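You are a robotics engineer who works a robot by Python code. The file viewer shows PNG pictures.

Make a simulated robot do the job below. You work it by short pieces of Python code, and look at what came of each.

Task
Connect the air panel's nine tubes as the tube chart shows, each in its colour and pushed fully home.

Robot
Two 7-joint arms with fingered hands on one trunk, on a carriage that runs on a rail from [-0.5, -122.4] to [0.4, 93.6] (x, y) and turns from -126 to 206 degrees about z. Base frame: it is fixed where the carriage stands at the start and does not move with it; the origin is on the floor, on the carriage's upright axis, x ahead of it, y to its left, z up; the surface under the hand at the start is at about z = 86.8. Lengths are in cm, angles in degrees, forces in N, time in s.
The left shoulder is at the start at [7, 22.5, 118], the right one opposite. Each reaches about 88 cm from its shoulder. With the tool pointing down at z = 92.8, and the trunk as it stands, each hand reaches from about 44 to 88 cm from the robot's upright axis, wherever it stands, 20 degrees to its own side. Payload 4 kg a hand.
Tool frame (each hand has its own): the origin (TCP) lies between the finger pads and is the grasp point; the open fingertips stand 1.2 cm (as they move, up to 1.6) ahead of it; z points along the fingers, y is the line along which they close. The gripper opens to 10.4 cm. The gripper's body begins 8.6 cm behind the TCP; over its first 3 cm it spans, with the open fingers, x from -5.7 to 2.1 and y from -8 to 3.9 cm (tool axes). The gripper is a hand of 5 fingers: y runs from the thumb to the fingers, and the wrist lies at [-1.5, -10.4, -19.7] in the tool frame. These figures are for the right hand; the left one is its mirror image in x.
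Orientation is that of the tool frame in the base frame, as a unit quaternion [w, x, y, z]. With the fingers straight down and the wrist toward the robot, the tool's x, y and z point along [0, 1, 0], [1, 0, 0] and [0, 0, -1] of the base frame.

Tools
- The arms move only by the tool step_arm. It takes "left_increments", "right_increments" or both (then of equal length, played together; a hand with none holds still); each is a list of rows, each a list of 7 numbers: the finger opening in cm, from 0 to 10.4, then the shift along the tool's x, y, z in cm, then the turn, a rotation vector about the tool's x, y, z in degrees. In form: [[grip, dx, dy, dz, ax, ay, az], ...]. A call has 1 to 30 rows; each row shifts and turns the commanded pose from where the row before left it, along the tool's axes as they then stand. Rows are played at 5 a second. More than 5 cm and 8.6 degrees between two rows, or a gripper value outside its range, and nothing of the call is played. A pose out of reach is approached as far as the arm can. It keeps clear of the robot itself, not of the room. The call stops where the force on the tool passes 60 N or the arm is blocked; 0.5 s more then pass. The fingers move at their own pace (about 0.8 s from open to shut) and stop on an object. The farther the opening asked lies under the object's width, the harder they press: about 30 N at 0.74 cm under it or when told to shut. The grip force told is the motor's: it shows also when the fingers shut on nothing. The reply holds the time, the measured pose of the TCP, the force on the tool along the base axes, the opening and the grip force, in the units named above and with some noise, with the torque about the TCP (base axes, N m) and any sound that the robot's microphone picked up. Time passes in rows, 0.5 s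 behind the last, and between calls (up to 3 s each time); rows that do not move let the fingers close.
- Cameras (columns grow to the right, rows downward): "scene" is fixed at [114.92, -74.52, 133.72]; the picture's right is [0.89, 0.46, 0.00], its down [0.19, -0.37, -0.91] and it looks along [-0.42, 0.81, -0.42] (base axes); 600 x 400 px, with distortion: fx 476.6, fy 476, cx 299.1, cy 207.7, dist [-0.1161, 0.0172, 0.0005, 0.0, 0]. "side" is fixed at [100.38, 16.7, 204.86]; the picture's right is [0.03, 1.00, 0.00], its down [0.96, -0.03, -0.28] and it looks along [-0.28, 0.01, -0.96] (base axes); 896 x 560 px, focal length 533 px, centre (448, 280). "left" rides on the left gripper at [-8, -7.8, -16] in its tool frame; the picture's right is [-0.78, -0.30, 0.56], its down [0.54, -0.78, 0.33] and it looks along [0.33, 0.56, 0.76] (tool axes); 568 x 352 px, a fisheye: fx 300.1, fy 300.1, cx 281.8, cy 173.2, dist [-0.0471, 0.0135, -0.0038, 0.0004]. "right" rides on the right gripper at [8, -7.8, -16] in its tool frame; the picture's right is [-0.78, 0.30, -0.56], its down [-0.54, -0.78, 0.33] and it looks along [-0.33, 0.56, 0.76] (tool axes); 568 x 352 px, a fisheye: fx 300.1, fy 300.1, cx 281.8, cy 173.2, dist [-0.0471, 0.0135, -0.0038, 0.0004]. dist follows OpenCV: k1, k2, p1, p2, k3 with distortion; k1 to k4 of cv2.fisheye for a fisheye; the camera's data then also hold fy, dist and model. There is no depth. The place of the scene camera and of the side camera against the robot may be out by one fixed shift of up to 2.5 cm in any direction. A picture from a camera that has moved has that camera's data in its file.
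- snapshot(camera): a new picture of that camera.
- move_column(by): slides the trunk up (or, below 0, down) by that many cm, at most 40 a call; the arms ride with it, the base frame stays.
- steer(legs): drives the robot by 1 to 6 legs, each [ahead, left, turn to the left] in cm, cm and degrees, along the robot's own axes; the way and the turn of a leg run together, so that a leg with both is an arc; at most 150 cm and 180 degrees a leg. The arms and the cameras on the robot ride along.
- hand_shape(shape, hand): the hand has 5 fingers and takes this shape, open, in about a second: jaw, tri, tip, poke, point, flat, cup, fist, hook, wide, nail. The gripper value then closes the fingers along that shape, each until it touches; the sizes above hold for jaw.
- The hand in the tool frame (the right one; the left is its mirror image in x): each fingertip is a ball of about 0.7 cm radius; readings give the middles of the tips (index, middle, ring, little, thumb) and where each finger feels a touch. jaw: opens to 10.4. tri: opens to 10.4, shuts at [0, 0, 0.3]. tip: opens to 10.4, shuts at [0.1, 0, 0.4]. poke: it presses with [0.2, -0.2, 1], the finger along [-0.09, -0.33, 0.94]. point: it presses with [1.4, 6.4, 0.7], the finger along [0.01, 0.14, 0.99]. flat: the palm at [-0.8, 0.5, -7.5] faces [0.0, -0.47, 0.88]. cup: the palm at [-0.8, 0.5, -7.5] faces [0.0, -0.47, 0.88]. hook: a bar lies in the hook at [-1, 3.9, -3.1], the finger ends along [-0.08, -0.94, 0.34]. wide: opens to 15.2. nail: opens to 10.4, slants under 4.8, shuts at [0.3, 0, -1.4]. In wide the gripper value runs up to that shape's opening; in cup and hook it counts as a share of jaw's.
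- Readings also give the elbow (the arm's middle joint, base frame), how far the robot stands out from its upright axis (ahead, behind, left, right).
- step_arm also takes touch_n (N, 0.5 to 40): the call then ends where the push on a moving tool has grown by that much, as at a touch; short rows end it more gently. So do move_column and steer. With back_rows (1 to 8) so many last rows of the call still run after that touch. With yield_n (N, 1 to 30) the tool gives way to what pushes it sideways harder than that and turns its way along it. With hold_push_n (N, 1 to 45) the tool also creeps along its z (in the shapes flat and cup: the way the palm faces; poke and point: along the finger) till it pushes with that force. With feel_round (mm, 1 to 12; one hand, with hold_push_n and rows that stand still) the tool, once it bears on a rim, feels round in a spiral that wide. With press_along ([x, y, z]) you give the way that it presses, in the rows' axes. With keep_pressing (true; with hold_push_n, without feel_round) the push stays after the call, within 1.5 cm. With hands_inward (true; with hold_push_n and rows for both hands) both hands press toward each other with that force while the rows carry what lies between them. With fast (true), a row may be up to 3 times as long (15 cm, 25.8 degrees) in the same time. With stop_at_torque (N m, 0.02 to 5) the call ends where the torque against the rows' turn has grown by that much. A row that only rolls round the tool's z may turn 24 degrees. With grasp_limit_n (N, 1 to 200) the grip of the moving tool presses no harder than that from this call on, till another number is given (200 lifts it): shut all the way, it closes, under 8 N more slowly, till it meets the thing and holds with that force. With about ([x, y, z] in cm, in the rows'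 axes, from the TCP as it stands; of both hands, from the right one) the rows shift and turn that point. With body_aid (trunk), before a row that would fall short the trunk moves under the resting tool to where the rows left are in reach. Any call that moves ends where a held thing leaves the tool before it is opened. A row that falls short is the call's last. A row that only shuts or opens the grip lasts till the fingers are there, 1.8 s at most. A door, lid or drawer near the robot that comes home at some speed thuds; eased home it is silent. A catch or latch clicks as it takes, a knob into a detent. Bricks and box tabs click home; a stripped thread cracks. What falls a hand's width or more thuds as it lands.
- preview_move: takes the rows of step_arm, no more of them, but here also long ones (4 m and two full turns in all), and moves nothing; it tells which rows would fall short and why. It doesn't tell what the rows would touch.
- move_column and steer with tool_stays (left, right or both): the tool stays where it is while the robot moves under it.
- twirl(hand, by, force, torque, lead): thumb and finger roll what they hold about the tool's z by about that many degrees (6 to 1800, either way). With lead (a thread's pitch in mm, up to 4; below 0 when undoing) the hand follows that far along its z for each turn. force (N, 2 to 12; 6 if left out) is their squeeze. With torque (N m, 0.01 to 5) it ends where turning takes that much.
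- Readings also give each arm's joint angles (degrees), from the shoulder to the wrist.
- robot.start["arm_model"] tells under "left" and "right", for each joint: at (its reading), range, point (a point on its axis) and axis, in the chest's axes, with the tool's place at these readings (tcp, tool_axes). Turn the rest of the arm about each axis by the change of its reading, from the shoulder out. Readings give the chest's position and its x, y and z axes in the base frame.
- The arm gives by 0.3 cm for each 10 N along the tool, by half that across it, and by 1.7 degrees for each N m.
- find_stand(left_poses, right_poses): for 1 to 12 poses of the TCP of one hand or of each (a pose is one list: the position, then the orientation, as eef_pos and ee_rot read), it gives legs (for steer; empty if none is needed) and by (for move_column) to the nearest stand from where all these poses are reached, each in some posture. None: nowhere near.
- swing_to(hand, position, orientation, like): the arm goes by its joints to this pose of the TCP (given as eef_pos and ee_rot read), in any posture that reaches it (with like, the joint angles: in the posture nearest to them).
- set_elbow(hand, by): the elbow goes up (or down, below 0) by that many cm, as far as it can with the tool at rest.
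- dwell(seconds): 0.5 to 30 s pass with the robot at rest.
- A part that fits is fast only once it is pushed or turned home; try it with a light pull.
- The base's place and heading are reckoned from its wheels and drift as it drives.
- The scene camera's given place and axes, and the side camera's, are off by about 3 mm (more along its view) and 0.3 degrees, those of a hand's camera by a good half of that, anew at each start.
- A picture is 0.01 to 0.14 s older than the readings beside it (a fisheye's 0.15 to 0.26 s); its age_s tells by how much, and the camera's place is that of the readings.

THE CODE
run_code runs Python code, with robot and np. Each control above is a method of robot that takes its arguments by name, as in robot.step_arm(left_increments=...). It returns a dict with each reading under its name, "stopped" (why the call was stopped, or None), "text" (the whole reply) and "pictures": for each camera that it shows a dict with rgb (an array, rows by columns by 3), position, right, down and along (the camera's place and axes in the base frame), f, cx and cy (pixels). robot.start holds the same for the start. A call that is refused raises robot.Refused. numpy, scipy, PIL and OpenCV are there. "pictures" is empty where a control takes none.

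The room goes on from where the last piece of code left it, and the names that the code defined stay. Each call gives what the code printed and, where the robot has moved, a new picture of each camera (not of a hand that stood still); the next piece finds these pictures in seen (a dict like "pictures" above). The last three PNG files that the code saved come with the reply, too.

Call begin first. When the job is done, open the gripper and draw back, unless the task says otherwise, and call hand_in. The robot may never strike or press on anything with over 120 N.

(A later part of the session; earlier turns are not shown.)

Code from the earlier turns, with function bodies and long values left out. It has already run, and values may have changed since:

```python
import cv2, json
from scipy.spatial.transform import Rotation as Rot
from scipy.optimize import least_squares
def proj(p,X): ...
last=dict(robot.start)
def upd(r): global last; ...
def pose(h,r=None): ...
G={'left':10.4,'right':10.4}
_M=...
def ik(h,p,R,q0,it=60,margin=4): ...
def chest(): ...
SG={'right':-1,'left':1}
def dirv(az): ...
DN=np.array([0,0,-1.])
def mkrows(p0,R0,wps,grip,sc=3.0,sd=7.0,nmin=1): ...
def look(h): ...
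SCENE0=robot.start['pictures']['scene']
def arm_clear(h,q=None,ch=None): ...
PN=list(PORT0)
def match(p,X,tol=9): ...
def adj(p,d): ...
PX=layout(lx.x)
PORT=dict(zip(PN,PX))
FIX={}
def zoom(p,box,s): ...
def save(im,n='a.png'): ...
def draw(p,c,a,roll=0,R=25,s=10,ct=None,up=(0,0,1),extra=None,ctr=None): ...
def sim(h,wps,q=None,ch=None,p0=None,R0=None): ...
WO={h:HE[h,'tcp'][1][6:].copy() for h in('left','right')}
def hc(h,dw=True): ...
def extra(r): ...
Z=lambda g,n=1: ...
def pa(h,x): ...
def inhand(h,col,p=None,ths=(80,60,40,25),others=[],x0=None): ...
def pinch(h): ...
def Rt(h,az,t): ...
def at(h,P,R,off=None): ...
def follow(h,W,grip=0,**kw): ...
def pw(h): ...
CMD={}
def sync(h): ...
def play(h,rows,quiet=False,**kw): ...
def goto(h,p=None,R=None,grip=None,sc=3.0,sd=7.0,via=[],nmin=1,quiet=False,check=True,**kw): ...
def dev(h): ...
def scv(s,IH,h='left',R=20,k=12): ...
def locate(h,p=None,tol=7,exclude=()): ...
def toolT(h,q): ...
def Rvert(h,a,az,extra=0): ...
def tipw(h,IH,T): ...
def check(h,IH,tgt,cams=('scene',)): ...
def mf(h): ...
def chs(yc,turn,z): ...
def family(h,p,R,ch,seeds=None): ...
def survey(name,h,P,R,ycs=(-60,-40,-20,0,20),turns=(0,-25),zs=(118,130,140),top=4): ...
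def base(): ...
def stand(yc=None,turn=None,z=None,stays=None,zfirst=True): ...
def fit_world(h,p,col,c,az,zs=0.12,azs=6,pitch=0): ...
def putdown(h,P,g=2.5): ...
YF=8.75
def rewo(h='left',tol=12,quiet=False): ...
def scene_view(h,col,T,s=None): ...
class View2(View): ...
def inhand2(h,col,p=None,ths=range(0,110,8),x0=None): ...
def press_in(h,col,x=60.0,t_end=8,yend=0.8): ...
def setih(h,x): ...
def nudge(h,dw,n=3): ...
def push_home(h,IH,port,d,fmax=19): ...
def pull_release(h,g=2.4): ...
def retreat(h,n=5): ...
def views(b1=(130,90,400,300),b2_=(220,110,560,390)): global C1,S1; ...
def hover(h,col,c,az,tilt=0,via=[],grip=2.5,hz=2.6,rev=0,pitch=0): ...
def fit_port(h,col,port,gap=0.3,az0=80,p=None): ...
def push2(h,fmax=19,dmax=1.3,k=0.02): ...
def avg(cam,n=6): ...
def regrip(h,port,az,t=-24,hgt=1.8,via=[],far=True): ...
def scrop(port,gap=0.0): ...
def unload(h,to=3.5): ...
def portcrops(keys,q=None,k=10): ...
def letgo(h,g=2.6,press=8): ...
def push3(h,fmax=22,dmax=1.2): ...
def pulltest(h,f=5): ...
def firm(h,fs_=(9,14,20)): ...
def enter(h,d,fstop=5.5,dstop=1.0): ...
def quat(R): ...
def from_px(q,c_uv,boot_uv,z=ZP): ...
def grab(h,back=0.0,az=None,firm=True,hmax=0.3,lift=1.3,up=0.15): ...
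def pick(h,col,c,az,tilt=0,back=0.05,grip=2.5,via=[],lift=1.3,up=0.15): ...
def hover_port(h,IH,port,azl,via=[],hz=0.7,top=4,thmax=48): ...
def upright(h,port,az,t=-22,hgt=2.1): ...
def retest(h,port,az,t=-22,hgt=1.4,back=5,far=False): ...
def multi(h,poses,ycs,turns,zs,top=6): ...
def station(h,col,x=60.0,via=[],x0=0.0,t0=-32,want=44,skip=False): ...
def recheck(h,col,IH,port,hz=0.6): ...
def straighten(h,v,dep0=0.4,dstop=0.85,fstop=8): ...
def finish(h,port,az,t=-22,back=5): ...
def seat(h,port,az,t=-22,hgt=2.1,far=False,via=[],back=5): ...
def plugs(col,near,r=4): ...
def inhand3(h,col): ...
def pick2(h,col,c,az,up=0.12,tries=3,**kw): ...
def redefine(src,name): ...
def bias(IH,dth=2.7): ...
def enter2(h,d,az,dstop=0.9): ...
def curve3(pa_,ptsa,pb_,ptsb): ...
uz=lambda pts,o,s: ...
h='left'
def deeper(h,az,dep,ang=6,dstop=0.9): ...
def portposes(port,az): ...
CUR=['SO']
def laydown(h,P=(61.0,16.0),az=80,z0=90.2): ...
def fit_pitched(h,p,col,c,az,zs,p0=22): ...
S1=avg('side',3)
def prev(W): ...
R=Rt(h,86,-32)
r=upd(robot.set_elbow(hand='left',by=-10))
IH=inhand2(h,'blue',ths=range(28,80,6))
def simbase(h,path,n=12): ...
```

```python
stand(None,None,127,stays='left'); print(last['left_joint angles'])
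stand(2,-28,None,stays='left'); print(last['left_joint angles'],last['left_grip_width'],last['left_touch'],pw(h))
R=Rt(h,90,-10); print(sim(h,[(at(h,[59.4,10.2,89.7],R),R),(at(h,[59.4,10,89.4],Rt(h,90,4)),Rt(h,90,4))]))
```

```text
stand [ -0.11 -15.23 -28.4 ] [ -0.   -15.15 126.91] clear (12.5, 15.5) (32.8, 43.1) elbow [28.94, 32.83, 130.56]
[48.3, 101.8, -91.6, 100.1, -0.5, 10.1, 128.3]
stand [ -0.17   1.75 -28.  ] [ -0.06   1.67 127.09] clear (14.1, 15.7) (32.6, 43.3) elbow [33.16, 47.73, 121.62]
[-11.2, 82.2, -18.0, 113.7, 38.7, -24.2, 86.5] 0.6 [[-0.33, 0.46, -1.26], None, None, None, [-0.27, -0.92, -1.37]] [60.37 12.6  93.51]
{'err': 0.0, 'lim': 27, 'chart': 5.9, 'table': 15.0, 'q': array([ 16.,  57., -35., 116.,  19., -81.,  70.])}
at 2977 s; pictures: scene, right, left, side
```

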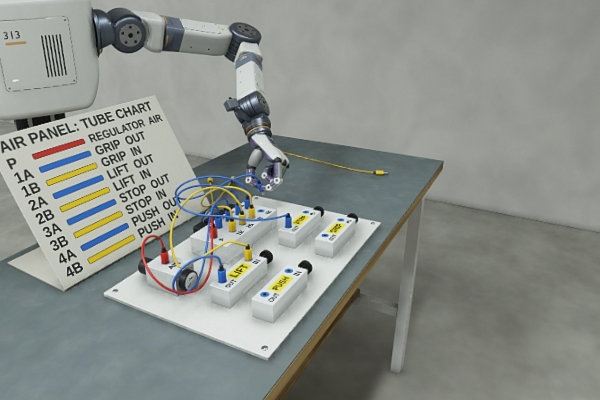

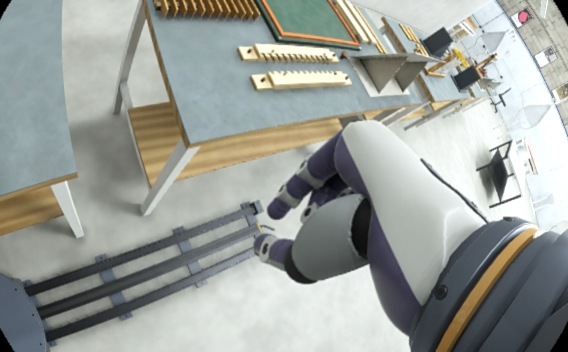

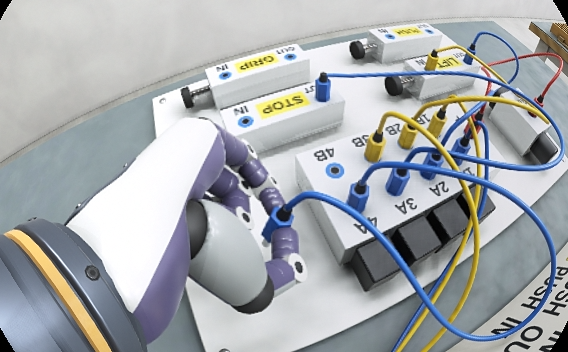

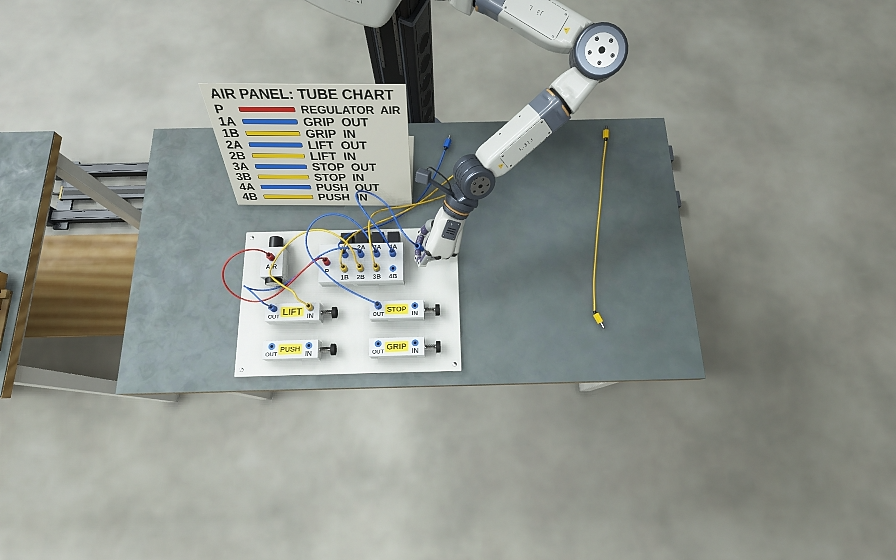

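```python
def retip(h,col,x,x0,want=45,stages=((42,-15),(40,-7),(37,2))):
    s=1.72-x0; ims=[]
    def P_(phi): f=np.radians(phi); return np.array([x,YF+s*np.sin(f)+0.35*np.cos(f),90.36-(s*np.cos(f)-0.35*np.sin(f))])
    R=Rt(h,90,stages[0][1]); goto(h,at(h,P_(stages[0][0])+[0,1.0,0.6],R),R,sc=1.2,sd=5); rewo(h)
    play(h,Z(0,2),grasp_limit_n=6,quiet=True)
    for ph,t in stages:
        Rm=Rt(h,90,t); goto(h,at(h,P_(ph),Rm),Rm,sc=0.2,sd=3,touch_n=5,quiet=True)
        I=inhand2(h,col,ths=range(28,80,8)); print(' t',t,pw(h),last[h+'_mean force'],last[h+'_grip_width'],I['x']); ims.append(cv2.resize(I['img'],(300,300)))
        if I['x'][3]<want or I['x'][1]>0.2 or last[h+'_grip_width']<0.4: break
    goto(h,CMD[h][0]+[0,0.12,0.05],sc=0.5); play(h,Z(0,3),grasp_limit_n=10,quiet=True); play(h,Z(0,3),grasp_limit_n=15,quiet=True)
    goto(h,CMD[h][0]+[0,0.8,0.4],sc=0.5); play(h,Z(0,2),grasp_limit_n=17,quiet=True)
    R3=Rt(h,90,-25); goto(h,at(h,[x+1,YF+4.5,95.5],R3),R3,via=[(CMD[h][0]+[0,1.5,2],CMD[h][1])],sc=1.5,sd=5)
    IH=inhand2(h,col,ths=range(8,70,6)); print(' inhand',IH['x'],last[h+'_grip_width'],last.get(h+'_touch')); ims.append(cv2.resize(IH['img'],(300,300)))
    save(np.hstack(ims),'b.png'); return IH
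IH=retip(h,'blue',59.4,0.3,want=44); print(last['left_joint angles'])
```

```text
rewo n 3 e 0.02 d [ 0.04 -0.01 -0.09] WO [ 0.01  0.09 -0.49]
 t -15 [59.47  9.99 89.31] [0.03, 0.19, -0.13] 0.61 [ 0.52 -0.12  0.15 55.97  0.3   6.05]
 t -7 [59.52 10.08 89.4 ] [-0.5, 1.19, 0.39] 0.61 [ 0.56 -0.06  0.17 49.01  1.63  1.41]
 t 2 [59.24  9.92 89.25] [-0.18, 2.02, 0.58] 0.62 [ 0.19  0.14  0.16 38.66  3.32 -0.86]
 inhand [ 0.44  0.06  0.17 48.22 -2.71  0.42] 0.57 [[-0.3, 0.37, -1.28], None, None, None, [-0.3, -0.83, -1.35]]
[-9.4, 85.3, -16.4, 118.8, 36.9, -36.4, 91.2]
at 2991 s; pictures: scene, left, side, b.png
```

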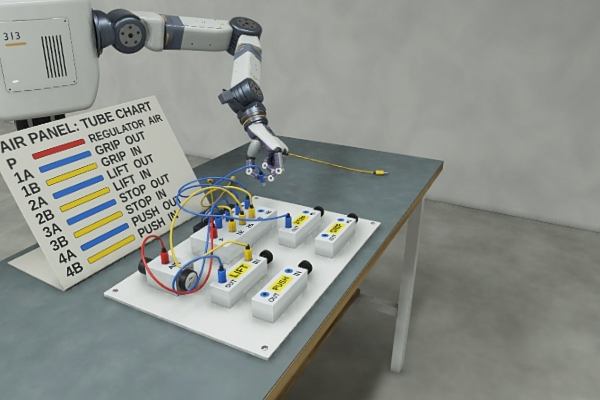

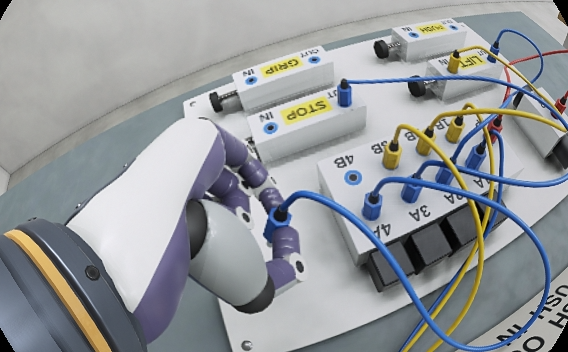

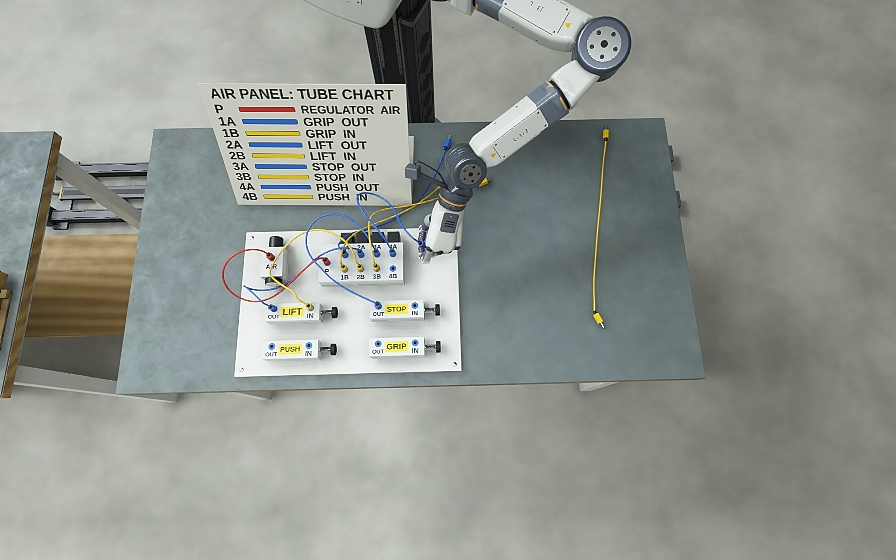

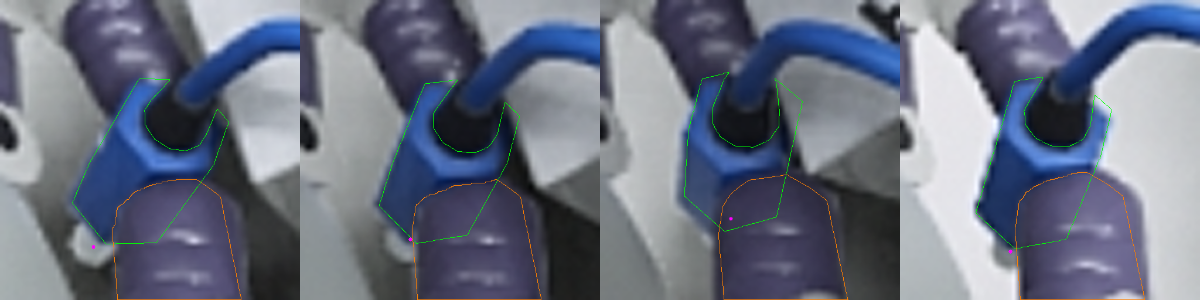

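```python
Ra=Rt(h,80,-35); Rb=Rt(h,60,-45)
r=upd(robot.set_elbow(hand='left',by=-6)); sync(h); print(last['left_joint angles'],last['left_elbow'])
W=[(at(h,[60,10,103],Ra),Ra),(at(h,[60,2,109],Ra),Ra),(at(h,[67,-5,109],Rb),Rb)]
s=sim(h,W); print(s)
if s['q'][0]>15 and s['lim']>10 and s['chart']>3:
    goto(h,*W[-1],via=W[:-1],sc=2,sd=6)
    print(last['left_grip_width'],last['left_touch'],last['left_joint angles'],last['left_elbow'],chest()[0])
    for path in ([(2,-58,131)],[(10,-58,128)],[(20,-65,124)]): print(simbase(h,path))
```

```text
[-18.2, 75.4, -1.3, 118.7, 41.0, -42.9, 78.4] [31.42, 47.83, 118.11]
{'err': 0.0, 'lim': 2, 'chart': 15.1, 'table': 20.9, 'q': array([-49., 145.,   6.,  92.,  60.,  30., 113.])}
at 2992 s; pictures: scene, side
```

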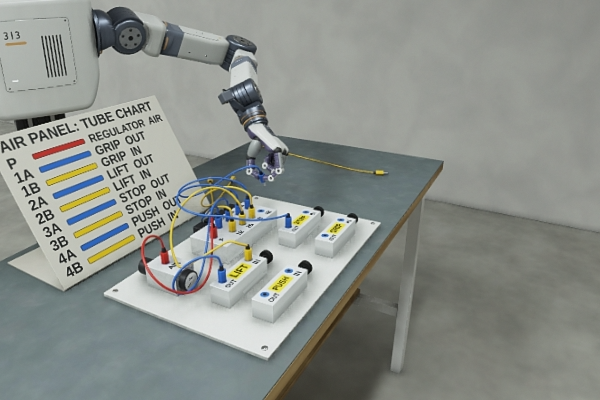

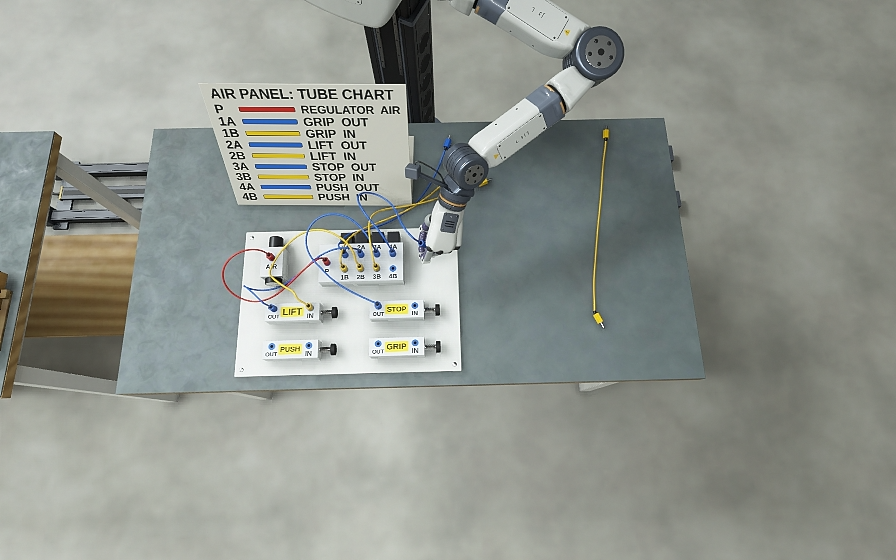

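```python
S3=avg('side',3)
def shift(a,b,box):
    x0,y0,x1,y1=box; A=cv2.cvtColor(a['rgb'],cv2.COLOR_RGB2GRAY)[y0:y1,x0:x1].astype(np.float32); B=cv2.cvtColor(b['rgb'],cv2.COLOR_RGB2GRAY)[y0:y1,x0:x1].astype(np.float32)
    return np.round(cv2.phaseCorrelate(A,B,cv2.createHanningWindow(A.shape[::-1],cv2.CV_32F))[0],2)
for nm,box in (('chart TL',(200,85,300,135)),('chart TR',(320,85,404,135)),('chart BL',(230,160,320,205)),('plate',(250,330,460,378))): print(nm,shift(S1,S3,box),shift(robot.start['pictures']['side'],S3,box))
save(np.vstack([zoom(S1,(190,70,430,215),4),zoom(S3,(190,70,430,215),4)]))
```

```text
chart TL [-0.01 -0.  ] [0.22 0.11]
chart TR [-0.  0.] [-0.14  0.22]
chart BL [-0.    0.51] [0.04 0.5 ]
plate [-0.   -0.01] [ 0.01 -0.01]
at 2992 s; pictures: a.png
```

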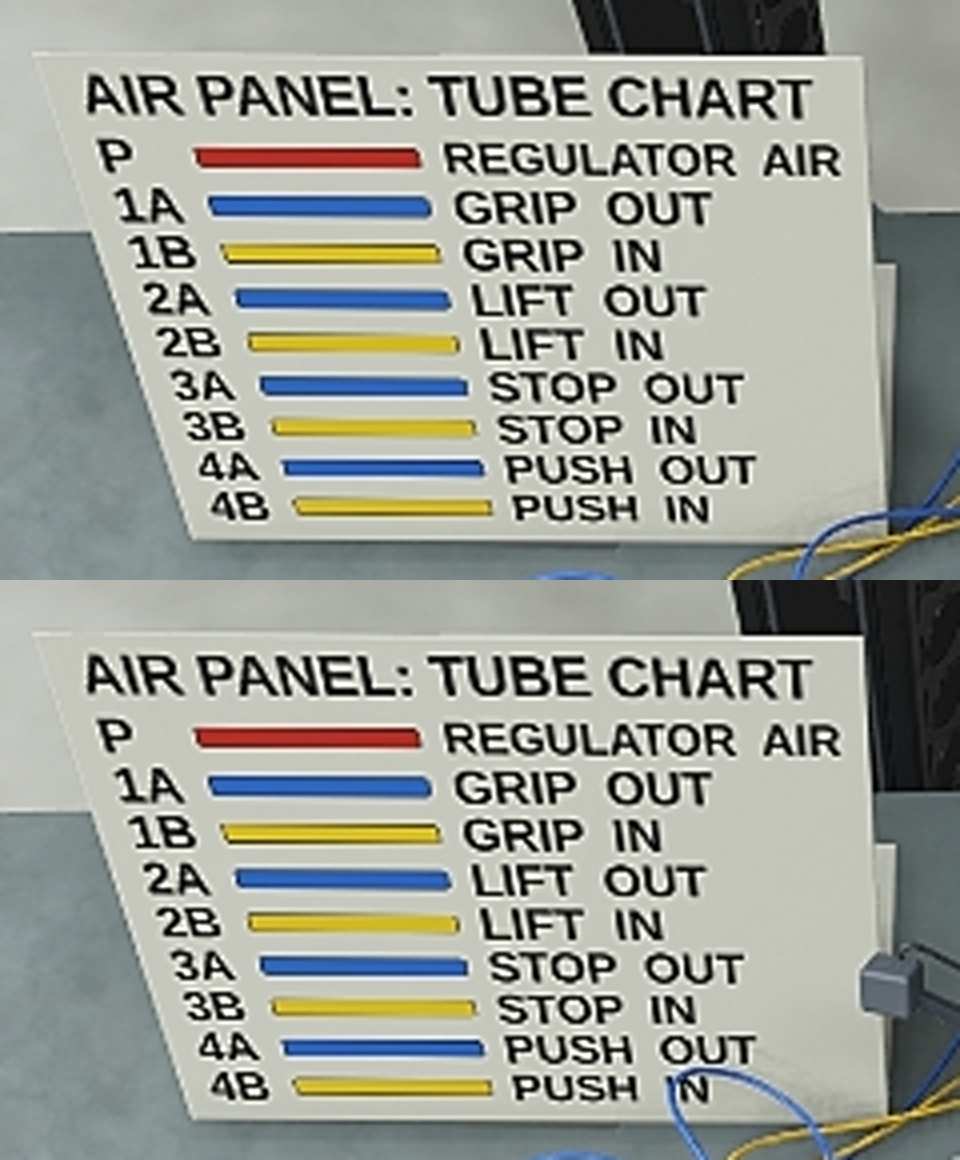

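```python
stand(None,-13,None,stays='left'); print(last['left_joint angles'])
s=sim(h,W); print(s)
if s['q'][0]>15 and s['lim']>10 and s['chart']>3:
    goto(h,*W[-1],via=W[:-1],sc=2,sd=6)
    print(last['left_grip_width'],last['left_touch'],last['left_joint angles'],last['left_elbow'],chest()[0])
    for path in ([(2,-45,131)],[(2,-58,131)],[(10,-58,128)],[(20,-65,124)]): print(simbase(h,path))
```

```text
stand [  0.26   1.47 -12.8 ] [  0.21   1.7  126.91] clear (13.7, 13.8) (26.6, 39.7) elbow [27.5, 45.03, 106.79]
[22.2, 49.9, -28.7, 109.6, 41.3, -59.6, 57.8]
{'err': 0.0, 'lim': 32, 'chart': 10.9, 'table': 14.6, 'q': array([ 54.,  26., -34.,  77.,  78., -66.,  24.])}
0.53 [[-0.28, 0.45, -1.35], None, None, None, [-0.16, -0.81, -1.41]] [53.4, 24.7, -32.7, 76.5, 76.4, -67.1, 23.2] [40.36, 29.29, 109.45] [  0.16   1.74 126.91]
[((np.float64(2.0), np.float64(-45.0), np.float64(131.0)), np.float64(0.0), 43, array([ -9.,  65.,  15., 101.,  93., -49.,  26.]))]
[((np.float64(2.0), np.float64(-58.0), np.float64(131.0)), np.float64(0.001), 31, array([-35.,  51.,  51., 105.,  92., -58.,  22.]))]
[((np.float64(10.0), np.float64(-58.0), np.float64(128.0)), np.float64(0.001), 38, array([-25.,  60.,  39., 106.,  85., -54.,  37.]))]
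[((np.float64(20.0), np.float64(-65.0), np.float64(124.0)), np.float64(0.001), 38, array([-18.,  64.,  36., 106.,  78., -56.,  50.]))]
at 2999 s; pictures: scene, right, left, side
```

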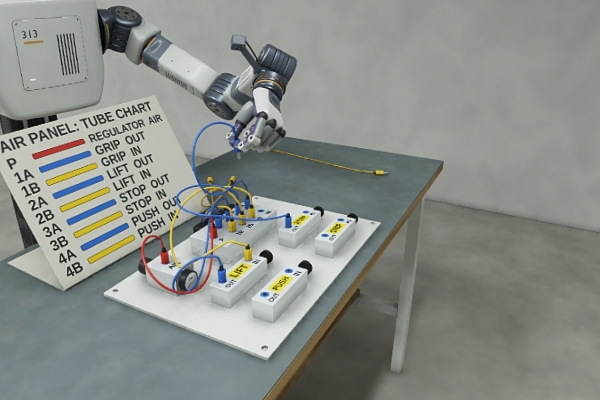

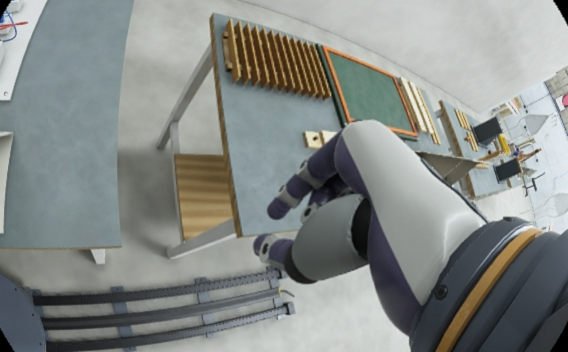

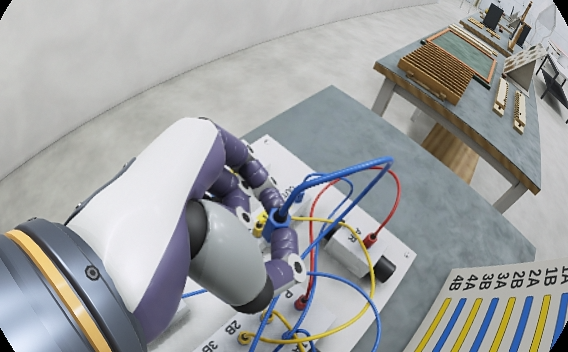

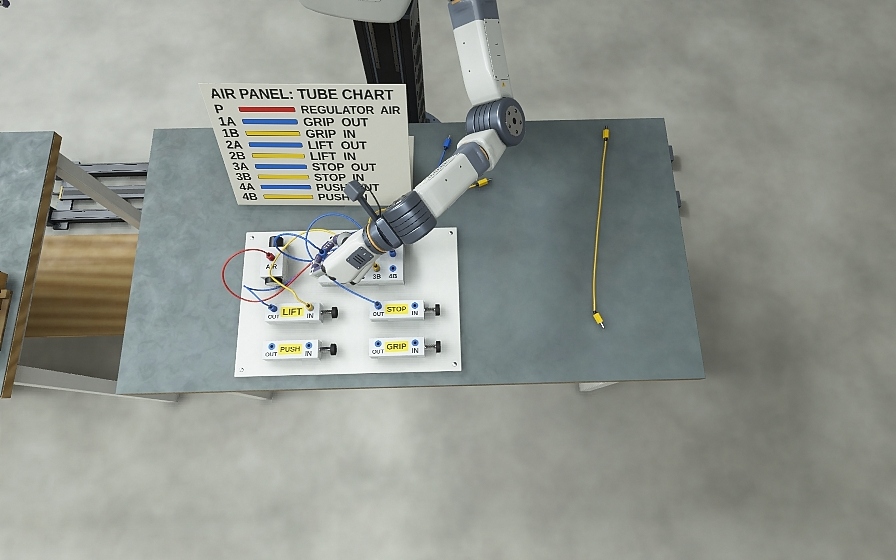

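```python
def simall(h,steps,n=8):
    q=np.array(last[h+'_joint angles'],float); p,R=CMD[h]; x,y,ph=base(); cur=np.array([y,ph,chest()[0][2]]); rg=_M[h][5]; out=[]
    for st in steps:
        em=0; lm=99; cm=99; tm=99
        if len(st)==3: tg=np.array(st,float); p2,R2=p,R
        else: tg=cur; p2,R2=st
        rvv=Rot.from_matrix(R.T@R2).as_rotvec()
        for s in np.linspace(0,1,n+1)[1:]:
            b=cur+(tg-cur)*s; ch=chs(*b); ps=p+(p2-p)*s; Rs=R@Rot.from_rotvec(rvv*s).as_matrix()
            q,e=ik(h,ch[1].T@(ps-ch[0]),ch[1].T@Rs,q,it=20); em=max(em,e); lm=min(lm,np.minimum(q-rg[:,0],rg[:,1]-q).min()); a_,b_=arm_clear(h,q,ch); cm=min(cm,a_); tm=min(tm,b_)
        cur=tg; p,R=p2,R2; out.append(f'e{em:.2f} l{lm:.0f} c{cm:.1f} t{tm:.1f} q{q.round().astype(int)}')
    return out
def HP(P,az,t): R=Rt(h,az,t); return (at(h,P,R),R)
PO=PORT['PO']
for b2 in ((2,-58,131),(10,-60,127),(20,-68,121),(14,-65,124)):
    print(b2); 
    for o in simall(h,[(4,-35,128),HP([74,-10,107],60,-48),b2,HP(PO+[0,0,8],60,-50),HP(PO+[0,0,1.8],60,-50),HP(PO+[0,0,1.2],60,-24)]): print('  ',o)
```

```text
(2, -58, 131)
   e0.00 l48 c10.6 t16.4 q[ 29  54 -13  96  82 -60  32]
   e0.00 l51 c7.2 t17.3 q[ 43  42 -20  73  82 -61  20]
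   e0.00 l47 c6.8 t17.8 q[-19  61  31  86 100 -51  15]
   e0.00 l47 c4.3 t16.0 q[ 25  51  -2  49  99 -52  -5]
   e0.00 l33 c3.7 t9.8 q[ 30  45  -1  35 100 -52 -19]
   e0.00 l36 c3.7 t10.6 q[ 27  53 -18  55  74 -42   9]
(10, -60, 127)
   e0.00 l48 c10.6 t16.4 q[ 29  54 -13  96  82 -60  32]
   e0.00 l51 c7.2 t17.3 q[ 43  42 -20  73  82 -61  20]
   e0.00 l55 c7.4 t17.5 q[ -7  66  20  87  94 -49  27]
   e0.00 l47 c3.3 t16.0 q[ 35  50  -8  49  91 -50   5]
   e0.00 l35 c2.1 t9.8 q[ 37  44  -6  37  94 -49  -9]
   e0.00 l38 c2.3 t10.6 q[ 38  50 -24  52  66 -45  17]
(20, -68, 121)
   e0.00 l48 c10.6 t16.4 q[ 29  54 -13  96  82 -60  32]
   e0.00 l51 c7.2 t17.3 q[ 43  42 -20  73  82 -61  20]
   e0.00 l55 c7.7 t16.5 q[ -3  71  22  86  88 -51  40]
   e0.00 l46 c5.0 t14.2 q[ 41  54 -11  48  86 -50  15]
   e0.00 l38 c4.2 t9.8 q[ 40  49  -9  40  90 -47   4]
   e0.00 l39 c4.3 t10.6 q[ 47  53 -27  49  63 -49  24]
(14, -65, 124)
   e0.00 l48 c10.6 t16.4 q[ 29  54 -13  96  82 -60  32]
   e0.00 l51 c7.2 t17.3 q[ 43  42 -20  73  82 -61  20]
   e0.00 l54 c7.1 t17.2 q[-12  67  29  88  91 -51  33]
   e0.00 l50 c3.1 t15.6 q[ 33  55  -8  52  92 -49  11]
   e0.00 l41 c2.0 t9.8 q[ 33  49  -6  43  94 -47  -1]
   e0.00 l43 c2.2 t10.6 q[ 38  55 -24  54  66 -47  23]
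at 2999 s; pictures: none, as the robot has not moved
```

```python
stand(3,-35,129,stays='left')
goto(h,*HP([75,-11,107],60,-48),sc=2,sd=6); print(last['left_joint angles'],arm_clear('left'),last['left_grip_width'])
r=upd(robot.set_elbow(hand='left',by=6)); sync(h); print(last['left_joint angles'],arm_clear('left'))
stand(2,-55,131,stays='left'); print(last['left_joint angles'],last['left_grip_width'],last['left_touch'])
for o in simall(h,[HP(PO+[0,0,8],60,-50),HP(PO+[0,0,1.8],60,-50),HP(PO+[0,0,1.2],60,-24)]): print('  ',o)
```

```text
stand [  0.1    3.44 -35.1 ] [  0.03   3.23 129.03] clear (10.7, 18.9) (36.0, 46.5) elbow [42.92, 33.93, 111.53]
[43.9, 40.2, -19.4, 69.0, 81.6, -60.8, 17.2] (6.6, 18.5) 0.56
[54.6, 51.4, -47.8, 68.8, 102.1, -46.5, 16.6] (9.9, 24.4)
stand [  0.11   1.73 -55.  ] [  0.02   1.87 130.83] clear (12.1, 25.6) (43.3, 52.4) elbow [51.31, 26.65, 130.22]
[10.4, 90.1, -32.4, 81.9, 155.0, -27.3, -13.5] 0.59 [[-0.23, 0.4, -1.41], None, None, None, [-0.32, -0.83, -1.46]]
   e0.00 l18 c6.4 t16.0 q[ 37  58 -36  47 125 -42 -10]
   e0.00 l30 c5.1 t9.8 q[ 39  49 -33  32 127 -46 -24]
   e0.00 l34 c5.3 t10.6 q[ 46  59 -58  53  95 -30  11]
at 3015 s; pictures: scene, right, left, side
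```

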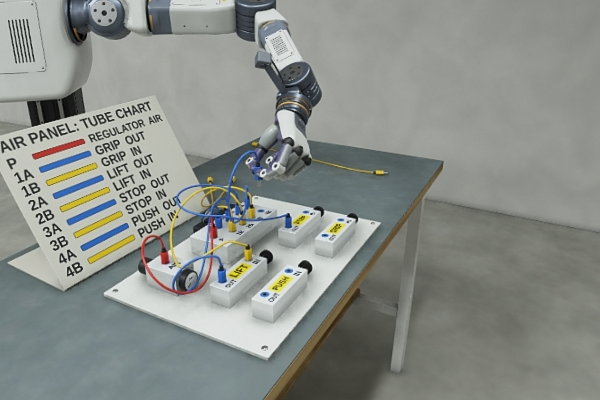

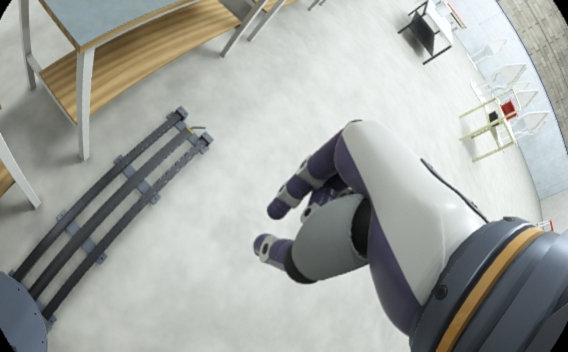

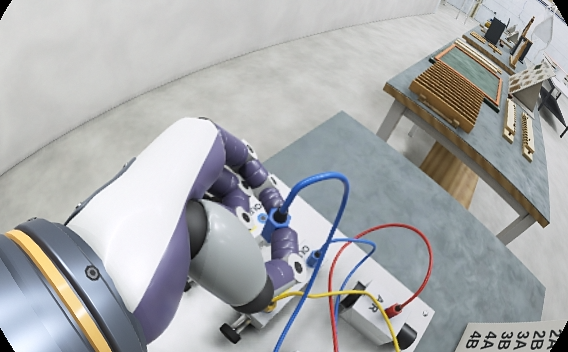

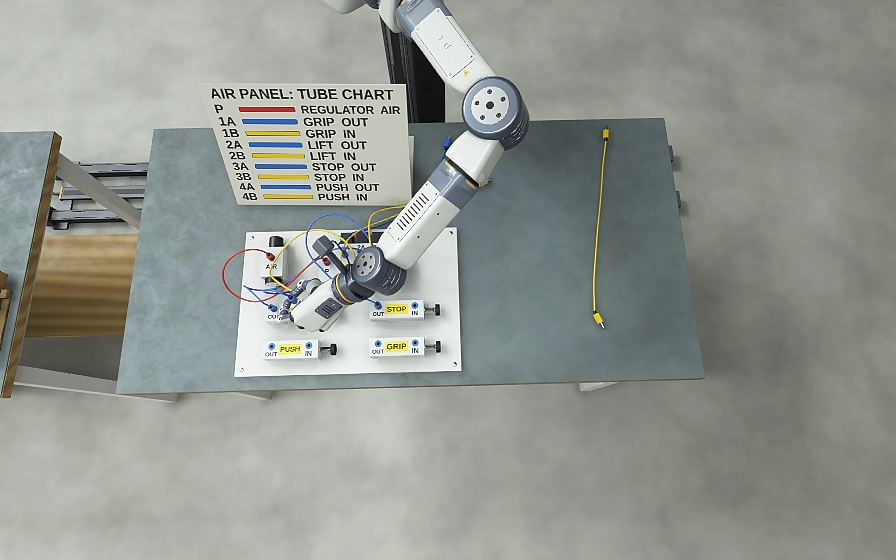

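```python
def fixon(h,ports,tol=10):
    "set WO from the rings of these (free) ports; keeps the part along the view ray"
    p=hc(h); o=[(i,u) for i,u in match(p,PX,tol) if PN[i] in ports]
    if not o: print('fixon: none'); return None
    I=[i for i,_ in o]; U=np.array([u for _,u in o]).reshape(-1,2)
    def f(d): return np.r_[(proj(adj(p,np.r_[d,0,0,0]),PX[I])-U).ravel()/0.3,d/0.25]
    s=least_squares(f,np.zeros(3)); print('fixon',[PN[i] for i in I],'d',s.x,'res',np.round(s.fun[:-3]*0.3,2))
    return s.x,p,U
goto(h,*HP(PO+[0,0,9]+dirv(60)*2,60,-50),sc=1.8,sd=6); print(last['left_joint angles'],arm_clear('left'),last['left_ft_force'])
goto(h,*HP(PO+[0,0,5.3]+dirv(60)*3.2,60,-50),sc=1,touch_n=3)
IH=inhand2(h,'blue',x0=IH['x']); print(IH['x'],last['left_grip_width'])
r=fixon(h,['PO','PI']); print(WO[h])
save(np.hstack([zoom(r[1],(230,160,370,280),4),cv2.resize(IH['img'],(480,480)),cv2.resize(scv(avg('scene',3),IH,R=16,k=16),(480,480))]))
```

```text
[37.5, 58.5, -34.5, 44.9, 125.4, -44.8, -12.1] (6.7, 16.7) [-0.4, 0.2, -0.4]
[ 0.43  0.12  0.19 50.31 -4.13  2.  ] 0.54
fixon ['PI'] d [ 0.06  0.09 -0.04] res [0.01 0.01]
[ 0.01  0.09 -0.49]
at 3020 s; pictures: scene, left, side, a.png
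```

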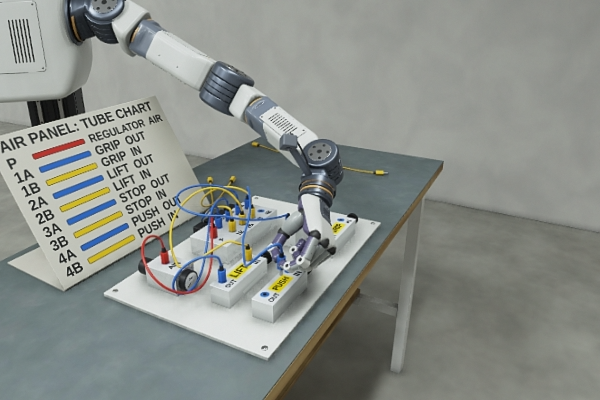

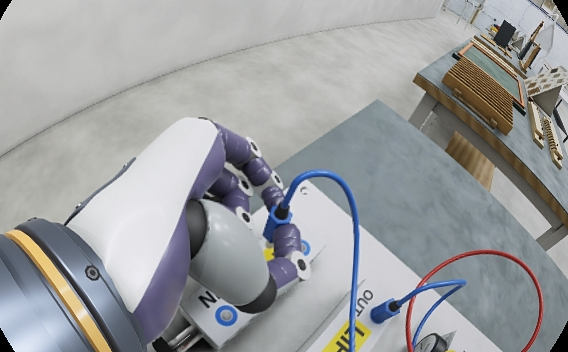

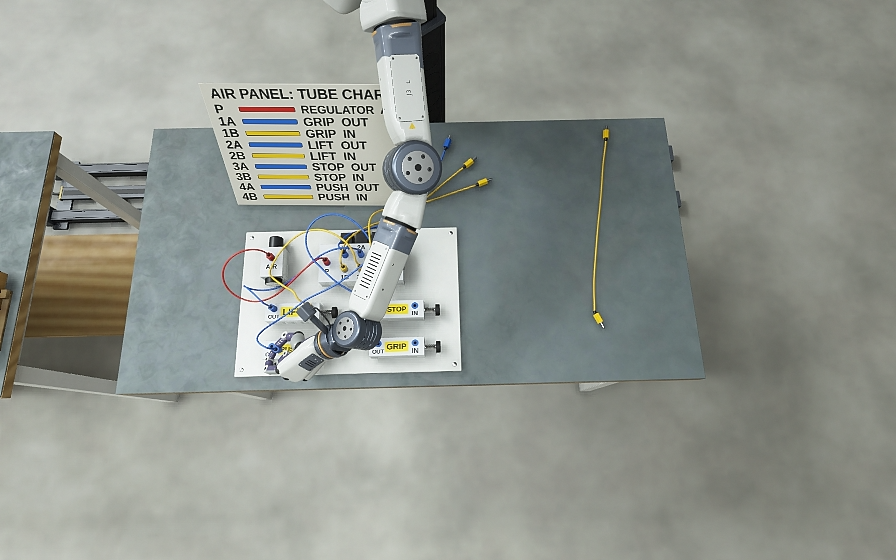

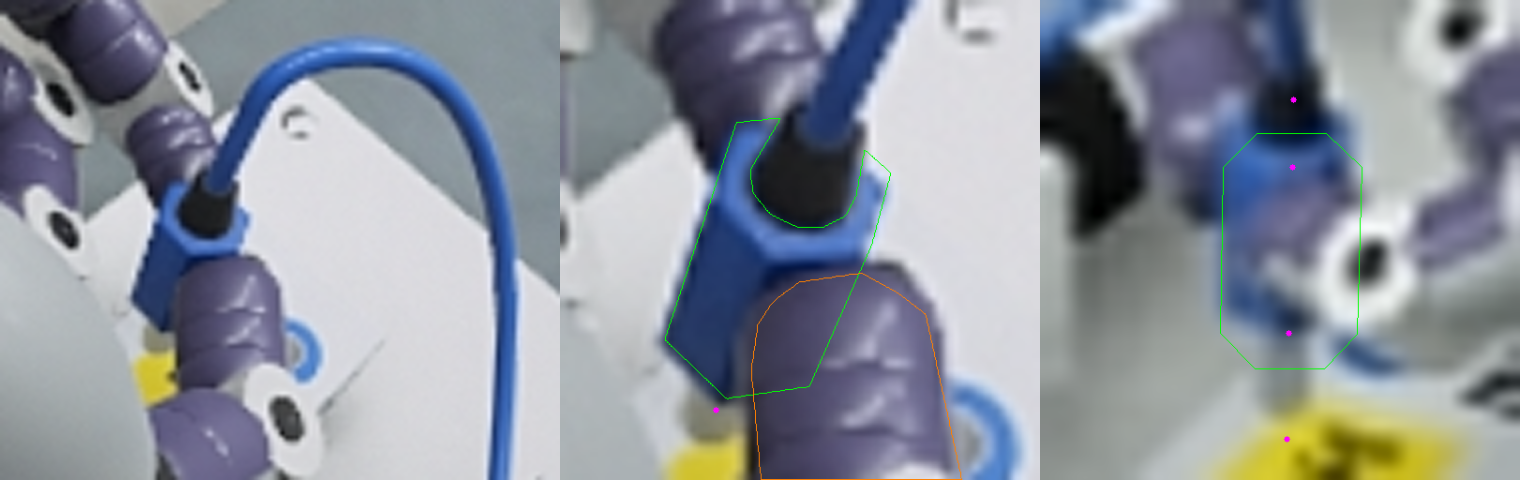

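```python
WO[h]=np.array([0.05,0.21,-0.33]); IH=bias(IH,2.0)
def check2(h,IH,tgt):
    q=hc(h); p,R=pose(h); cw=p+WO[h]+R@IH['c']; aw=R@IH['a']; d=p+WO[h]+R@IH['tip']-tgt
    ims=[cv2.resize(draw(q,cw,aw,R=40,s=6,extra=[tgt]),(480,480)),cv2.resize(draw(avg('scene',2),cw,aw,R=16,s=15,extra=[tgt],ctr=proj(adj(SCENE0,FIX['scene']),tgt+[0,0,1.2])[0]),(480,480))]
    return d,np.hstack(ims)
def hover2(h,IH,port,azl,via=[],hz=0.7,top=2.5,thmax=53):
    CUR[:]=[port]; tgt=PORT[port]; R=Rvert(h,IH['a'],azl); ex=IH['x'][3]-thmax
    if ex>0: R=R@Rot.from_rotvec([0,np.radians(SG[h]*ex),0]).as_matrix()
    p=at(h,tgt,R,IH['tip']); s=sim(h,list(via)+[(p+[0,0,top],R),(p-[0,0,1.5],R)]); print(' tilt',round(float(np.degrees(np.arccos(-R[2,2]))),1),s)
    if s['err']>0.03: raise RuntimeError('unreachable')
    goto(h,p+[0,0,top],R,via=list(via),sc=1.5,sd=5)
    r=goto(h,p+[0,0,hz],R,sc=0.4,touch_n=2.5)
    if r['stopped']: raise RuntimeError('touched '+str(last.get(h+'_touch')))
    p1,R1=pose(h); d=p1+WO[h]+R1@IH['tip']-tgt-[0,0,hz]
    if np.linalg.norm(d)>0.07: goto(h,CMD[h][0]-d,sc=0.3)
    d,im=check2(h,IH,tgt); print(' d',d,last[h+'_ft_force'],last[h+'_grip_width'],arm_clear(h)); return d,im
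d,im=hover2(h,IH,'PO',60); save(im)
```

```text
tilt 52.4 {'err': 0.001, 'lim': 27, 'chart': 4.5, 'table': 7.8, 'q': array([ 37.,  47., -27.,  29., 130., -47., -32.])}
 d [-0.03  0.14  0.76] [0.7, 0.2, -0.8] 0.56 (4.8, 9.9)
at 3023 s; pictures: scene, left, side, a.png
```

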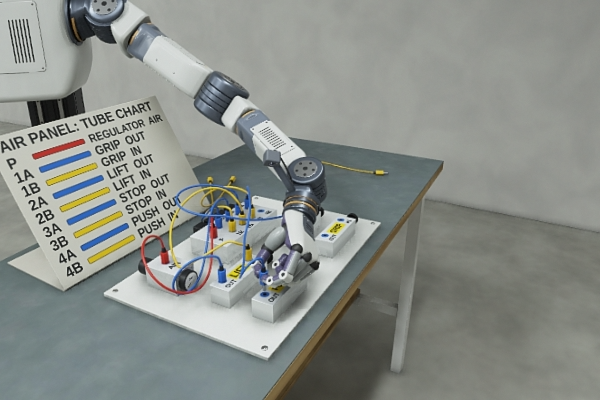

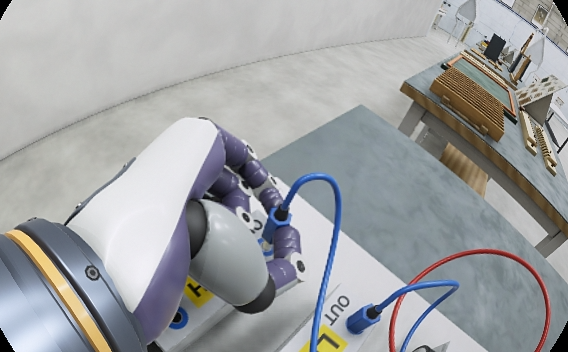

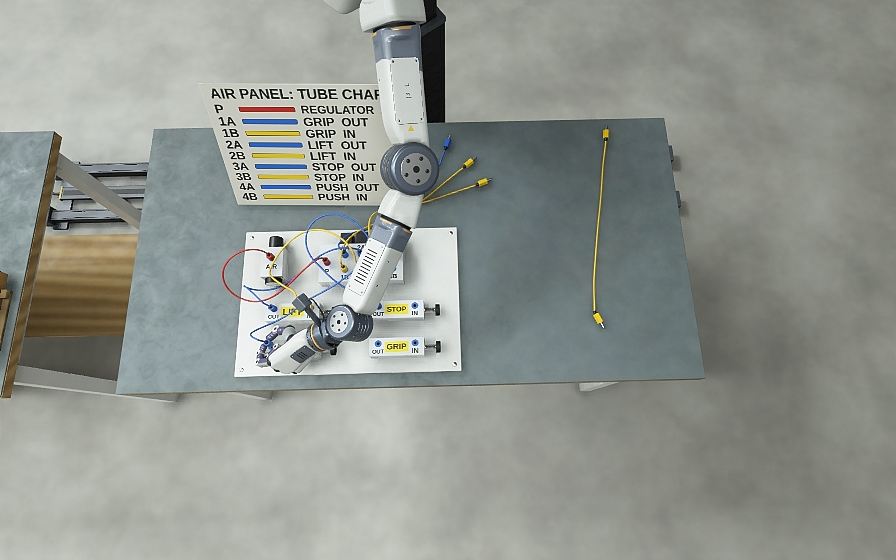

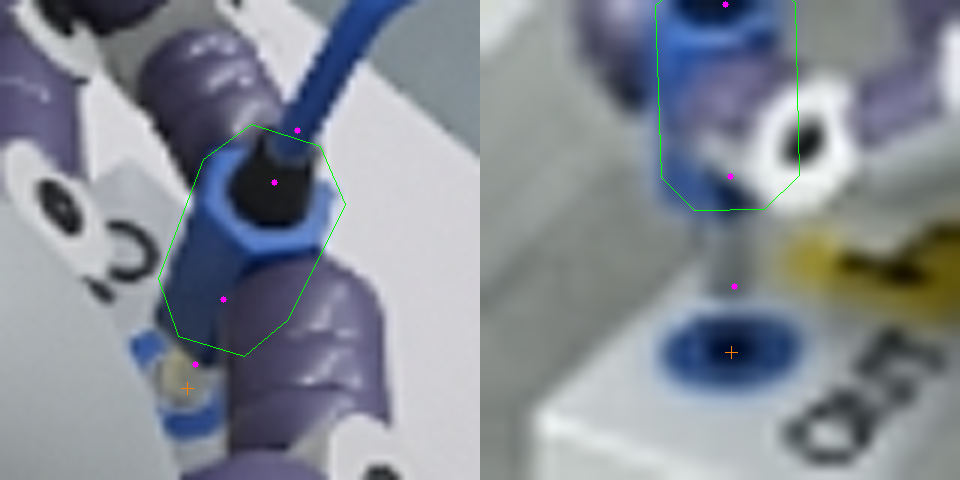

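```python
goto(h,CMD[h][0]+[0.08,-0.15,0],sc=0.3)
why,dep=enter2(h,d,60)
save(np.hstack([scrop('PO'),zoom(look(h),(235,170,325,280),4)]))
```

```text
enter -0.03:0.9/-0.0 -0.03:3.5/-0.6 0.19:2.8/-0.2 0.23:3.3/-0.3 0.29:4.6/-0.5 0.65:2.8/-0.6 0.67:3.5/-1.5 0.76:5.6/-1.5 0.77:6.3/-1.5 0.58:7.2/-2.1 rim w 0.69 tq 0.08 moved [-0.05  0.11] [0, 4]
at 3035 s; pictures: scene, left, side, a.png
```

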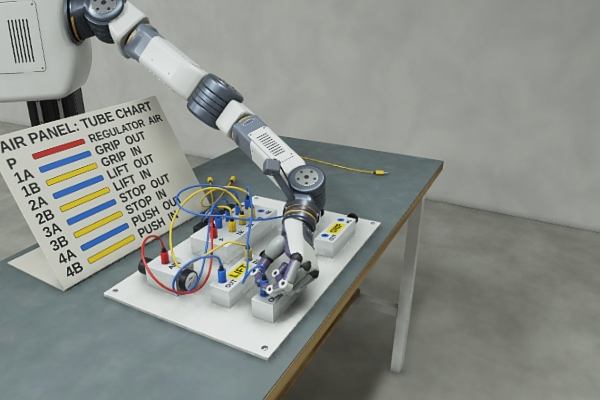

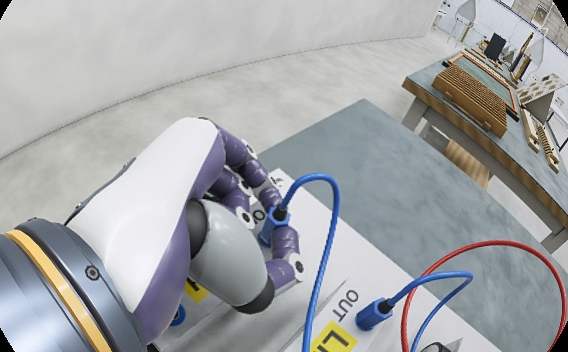

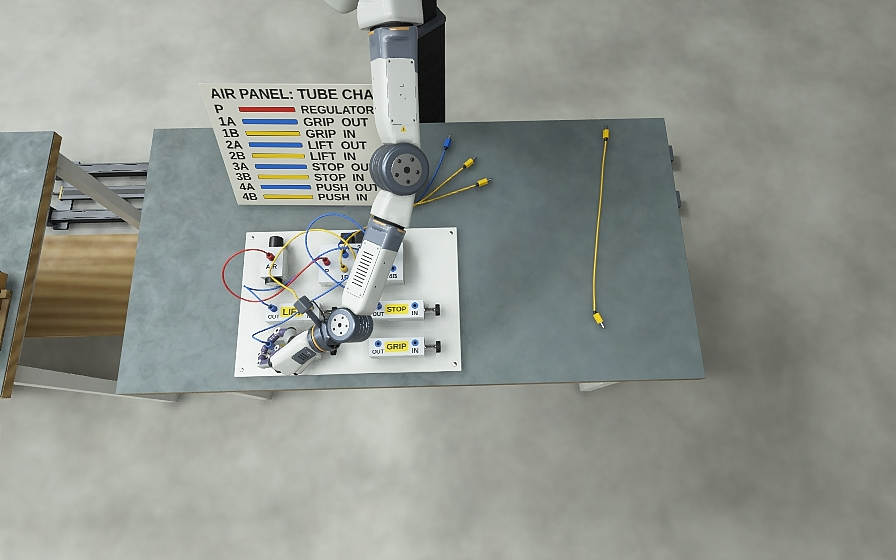

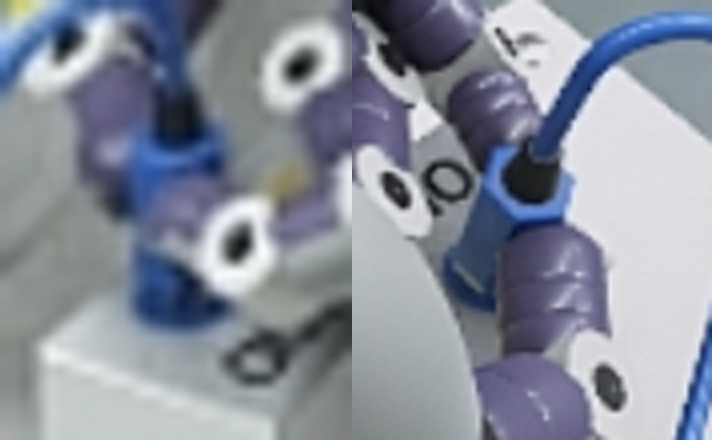

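```python
p,R=pose(h); print('tip by readings',p+WO[h]+R@IH['tip']-PORT['PO'],chest()[0],arm_clear('left'))
WO[h]=np.array([0.05,0.14,-0.35])
ims=upright(h,'PO',60,t=-24,hgt=2.0); print(arm_clear('left'))
q=hc(h); save(np.hstack([cv2.resize(draw(q,PORT['PO']+[0,0,1.075+0.45],DN,R=40,s=6),(480,480)),cv2.resize(scrop('PO'),(384,480))]))
```

```text
tip by readings [ 0.19 -0.21 -0.64] [ -0.11   1.96 130.95] (4.6, 8.5)
 upright [ 0.07 -0.03 -0.22] None
(7.5, 15.3)
at 3042 s; pictures: scene, left, side, a.png
```

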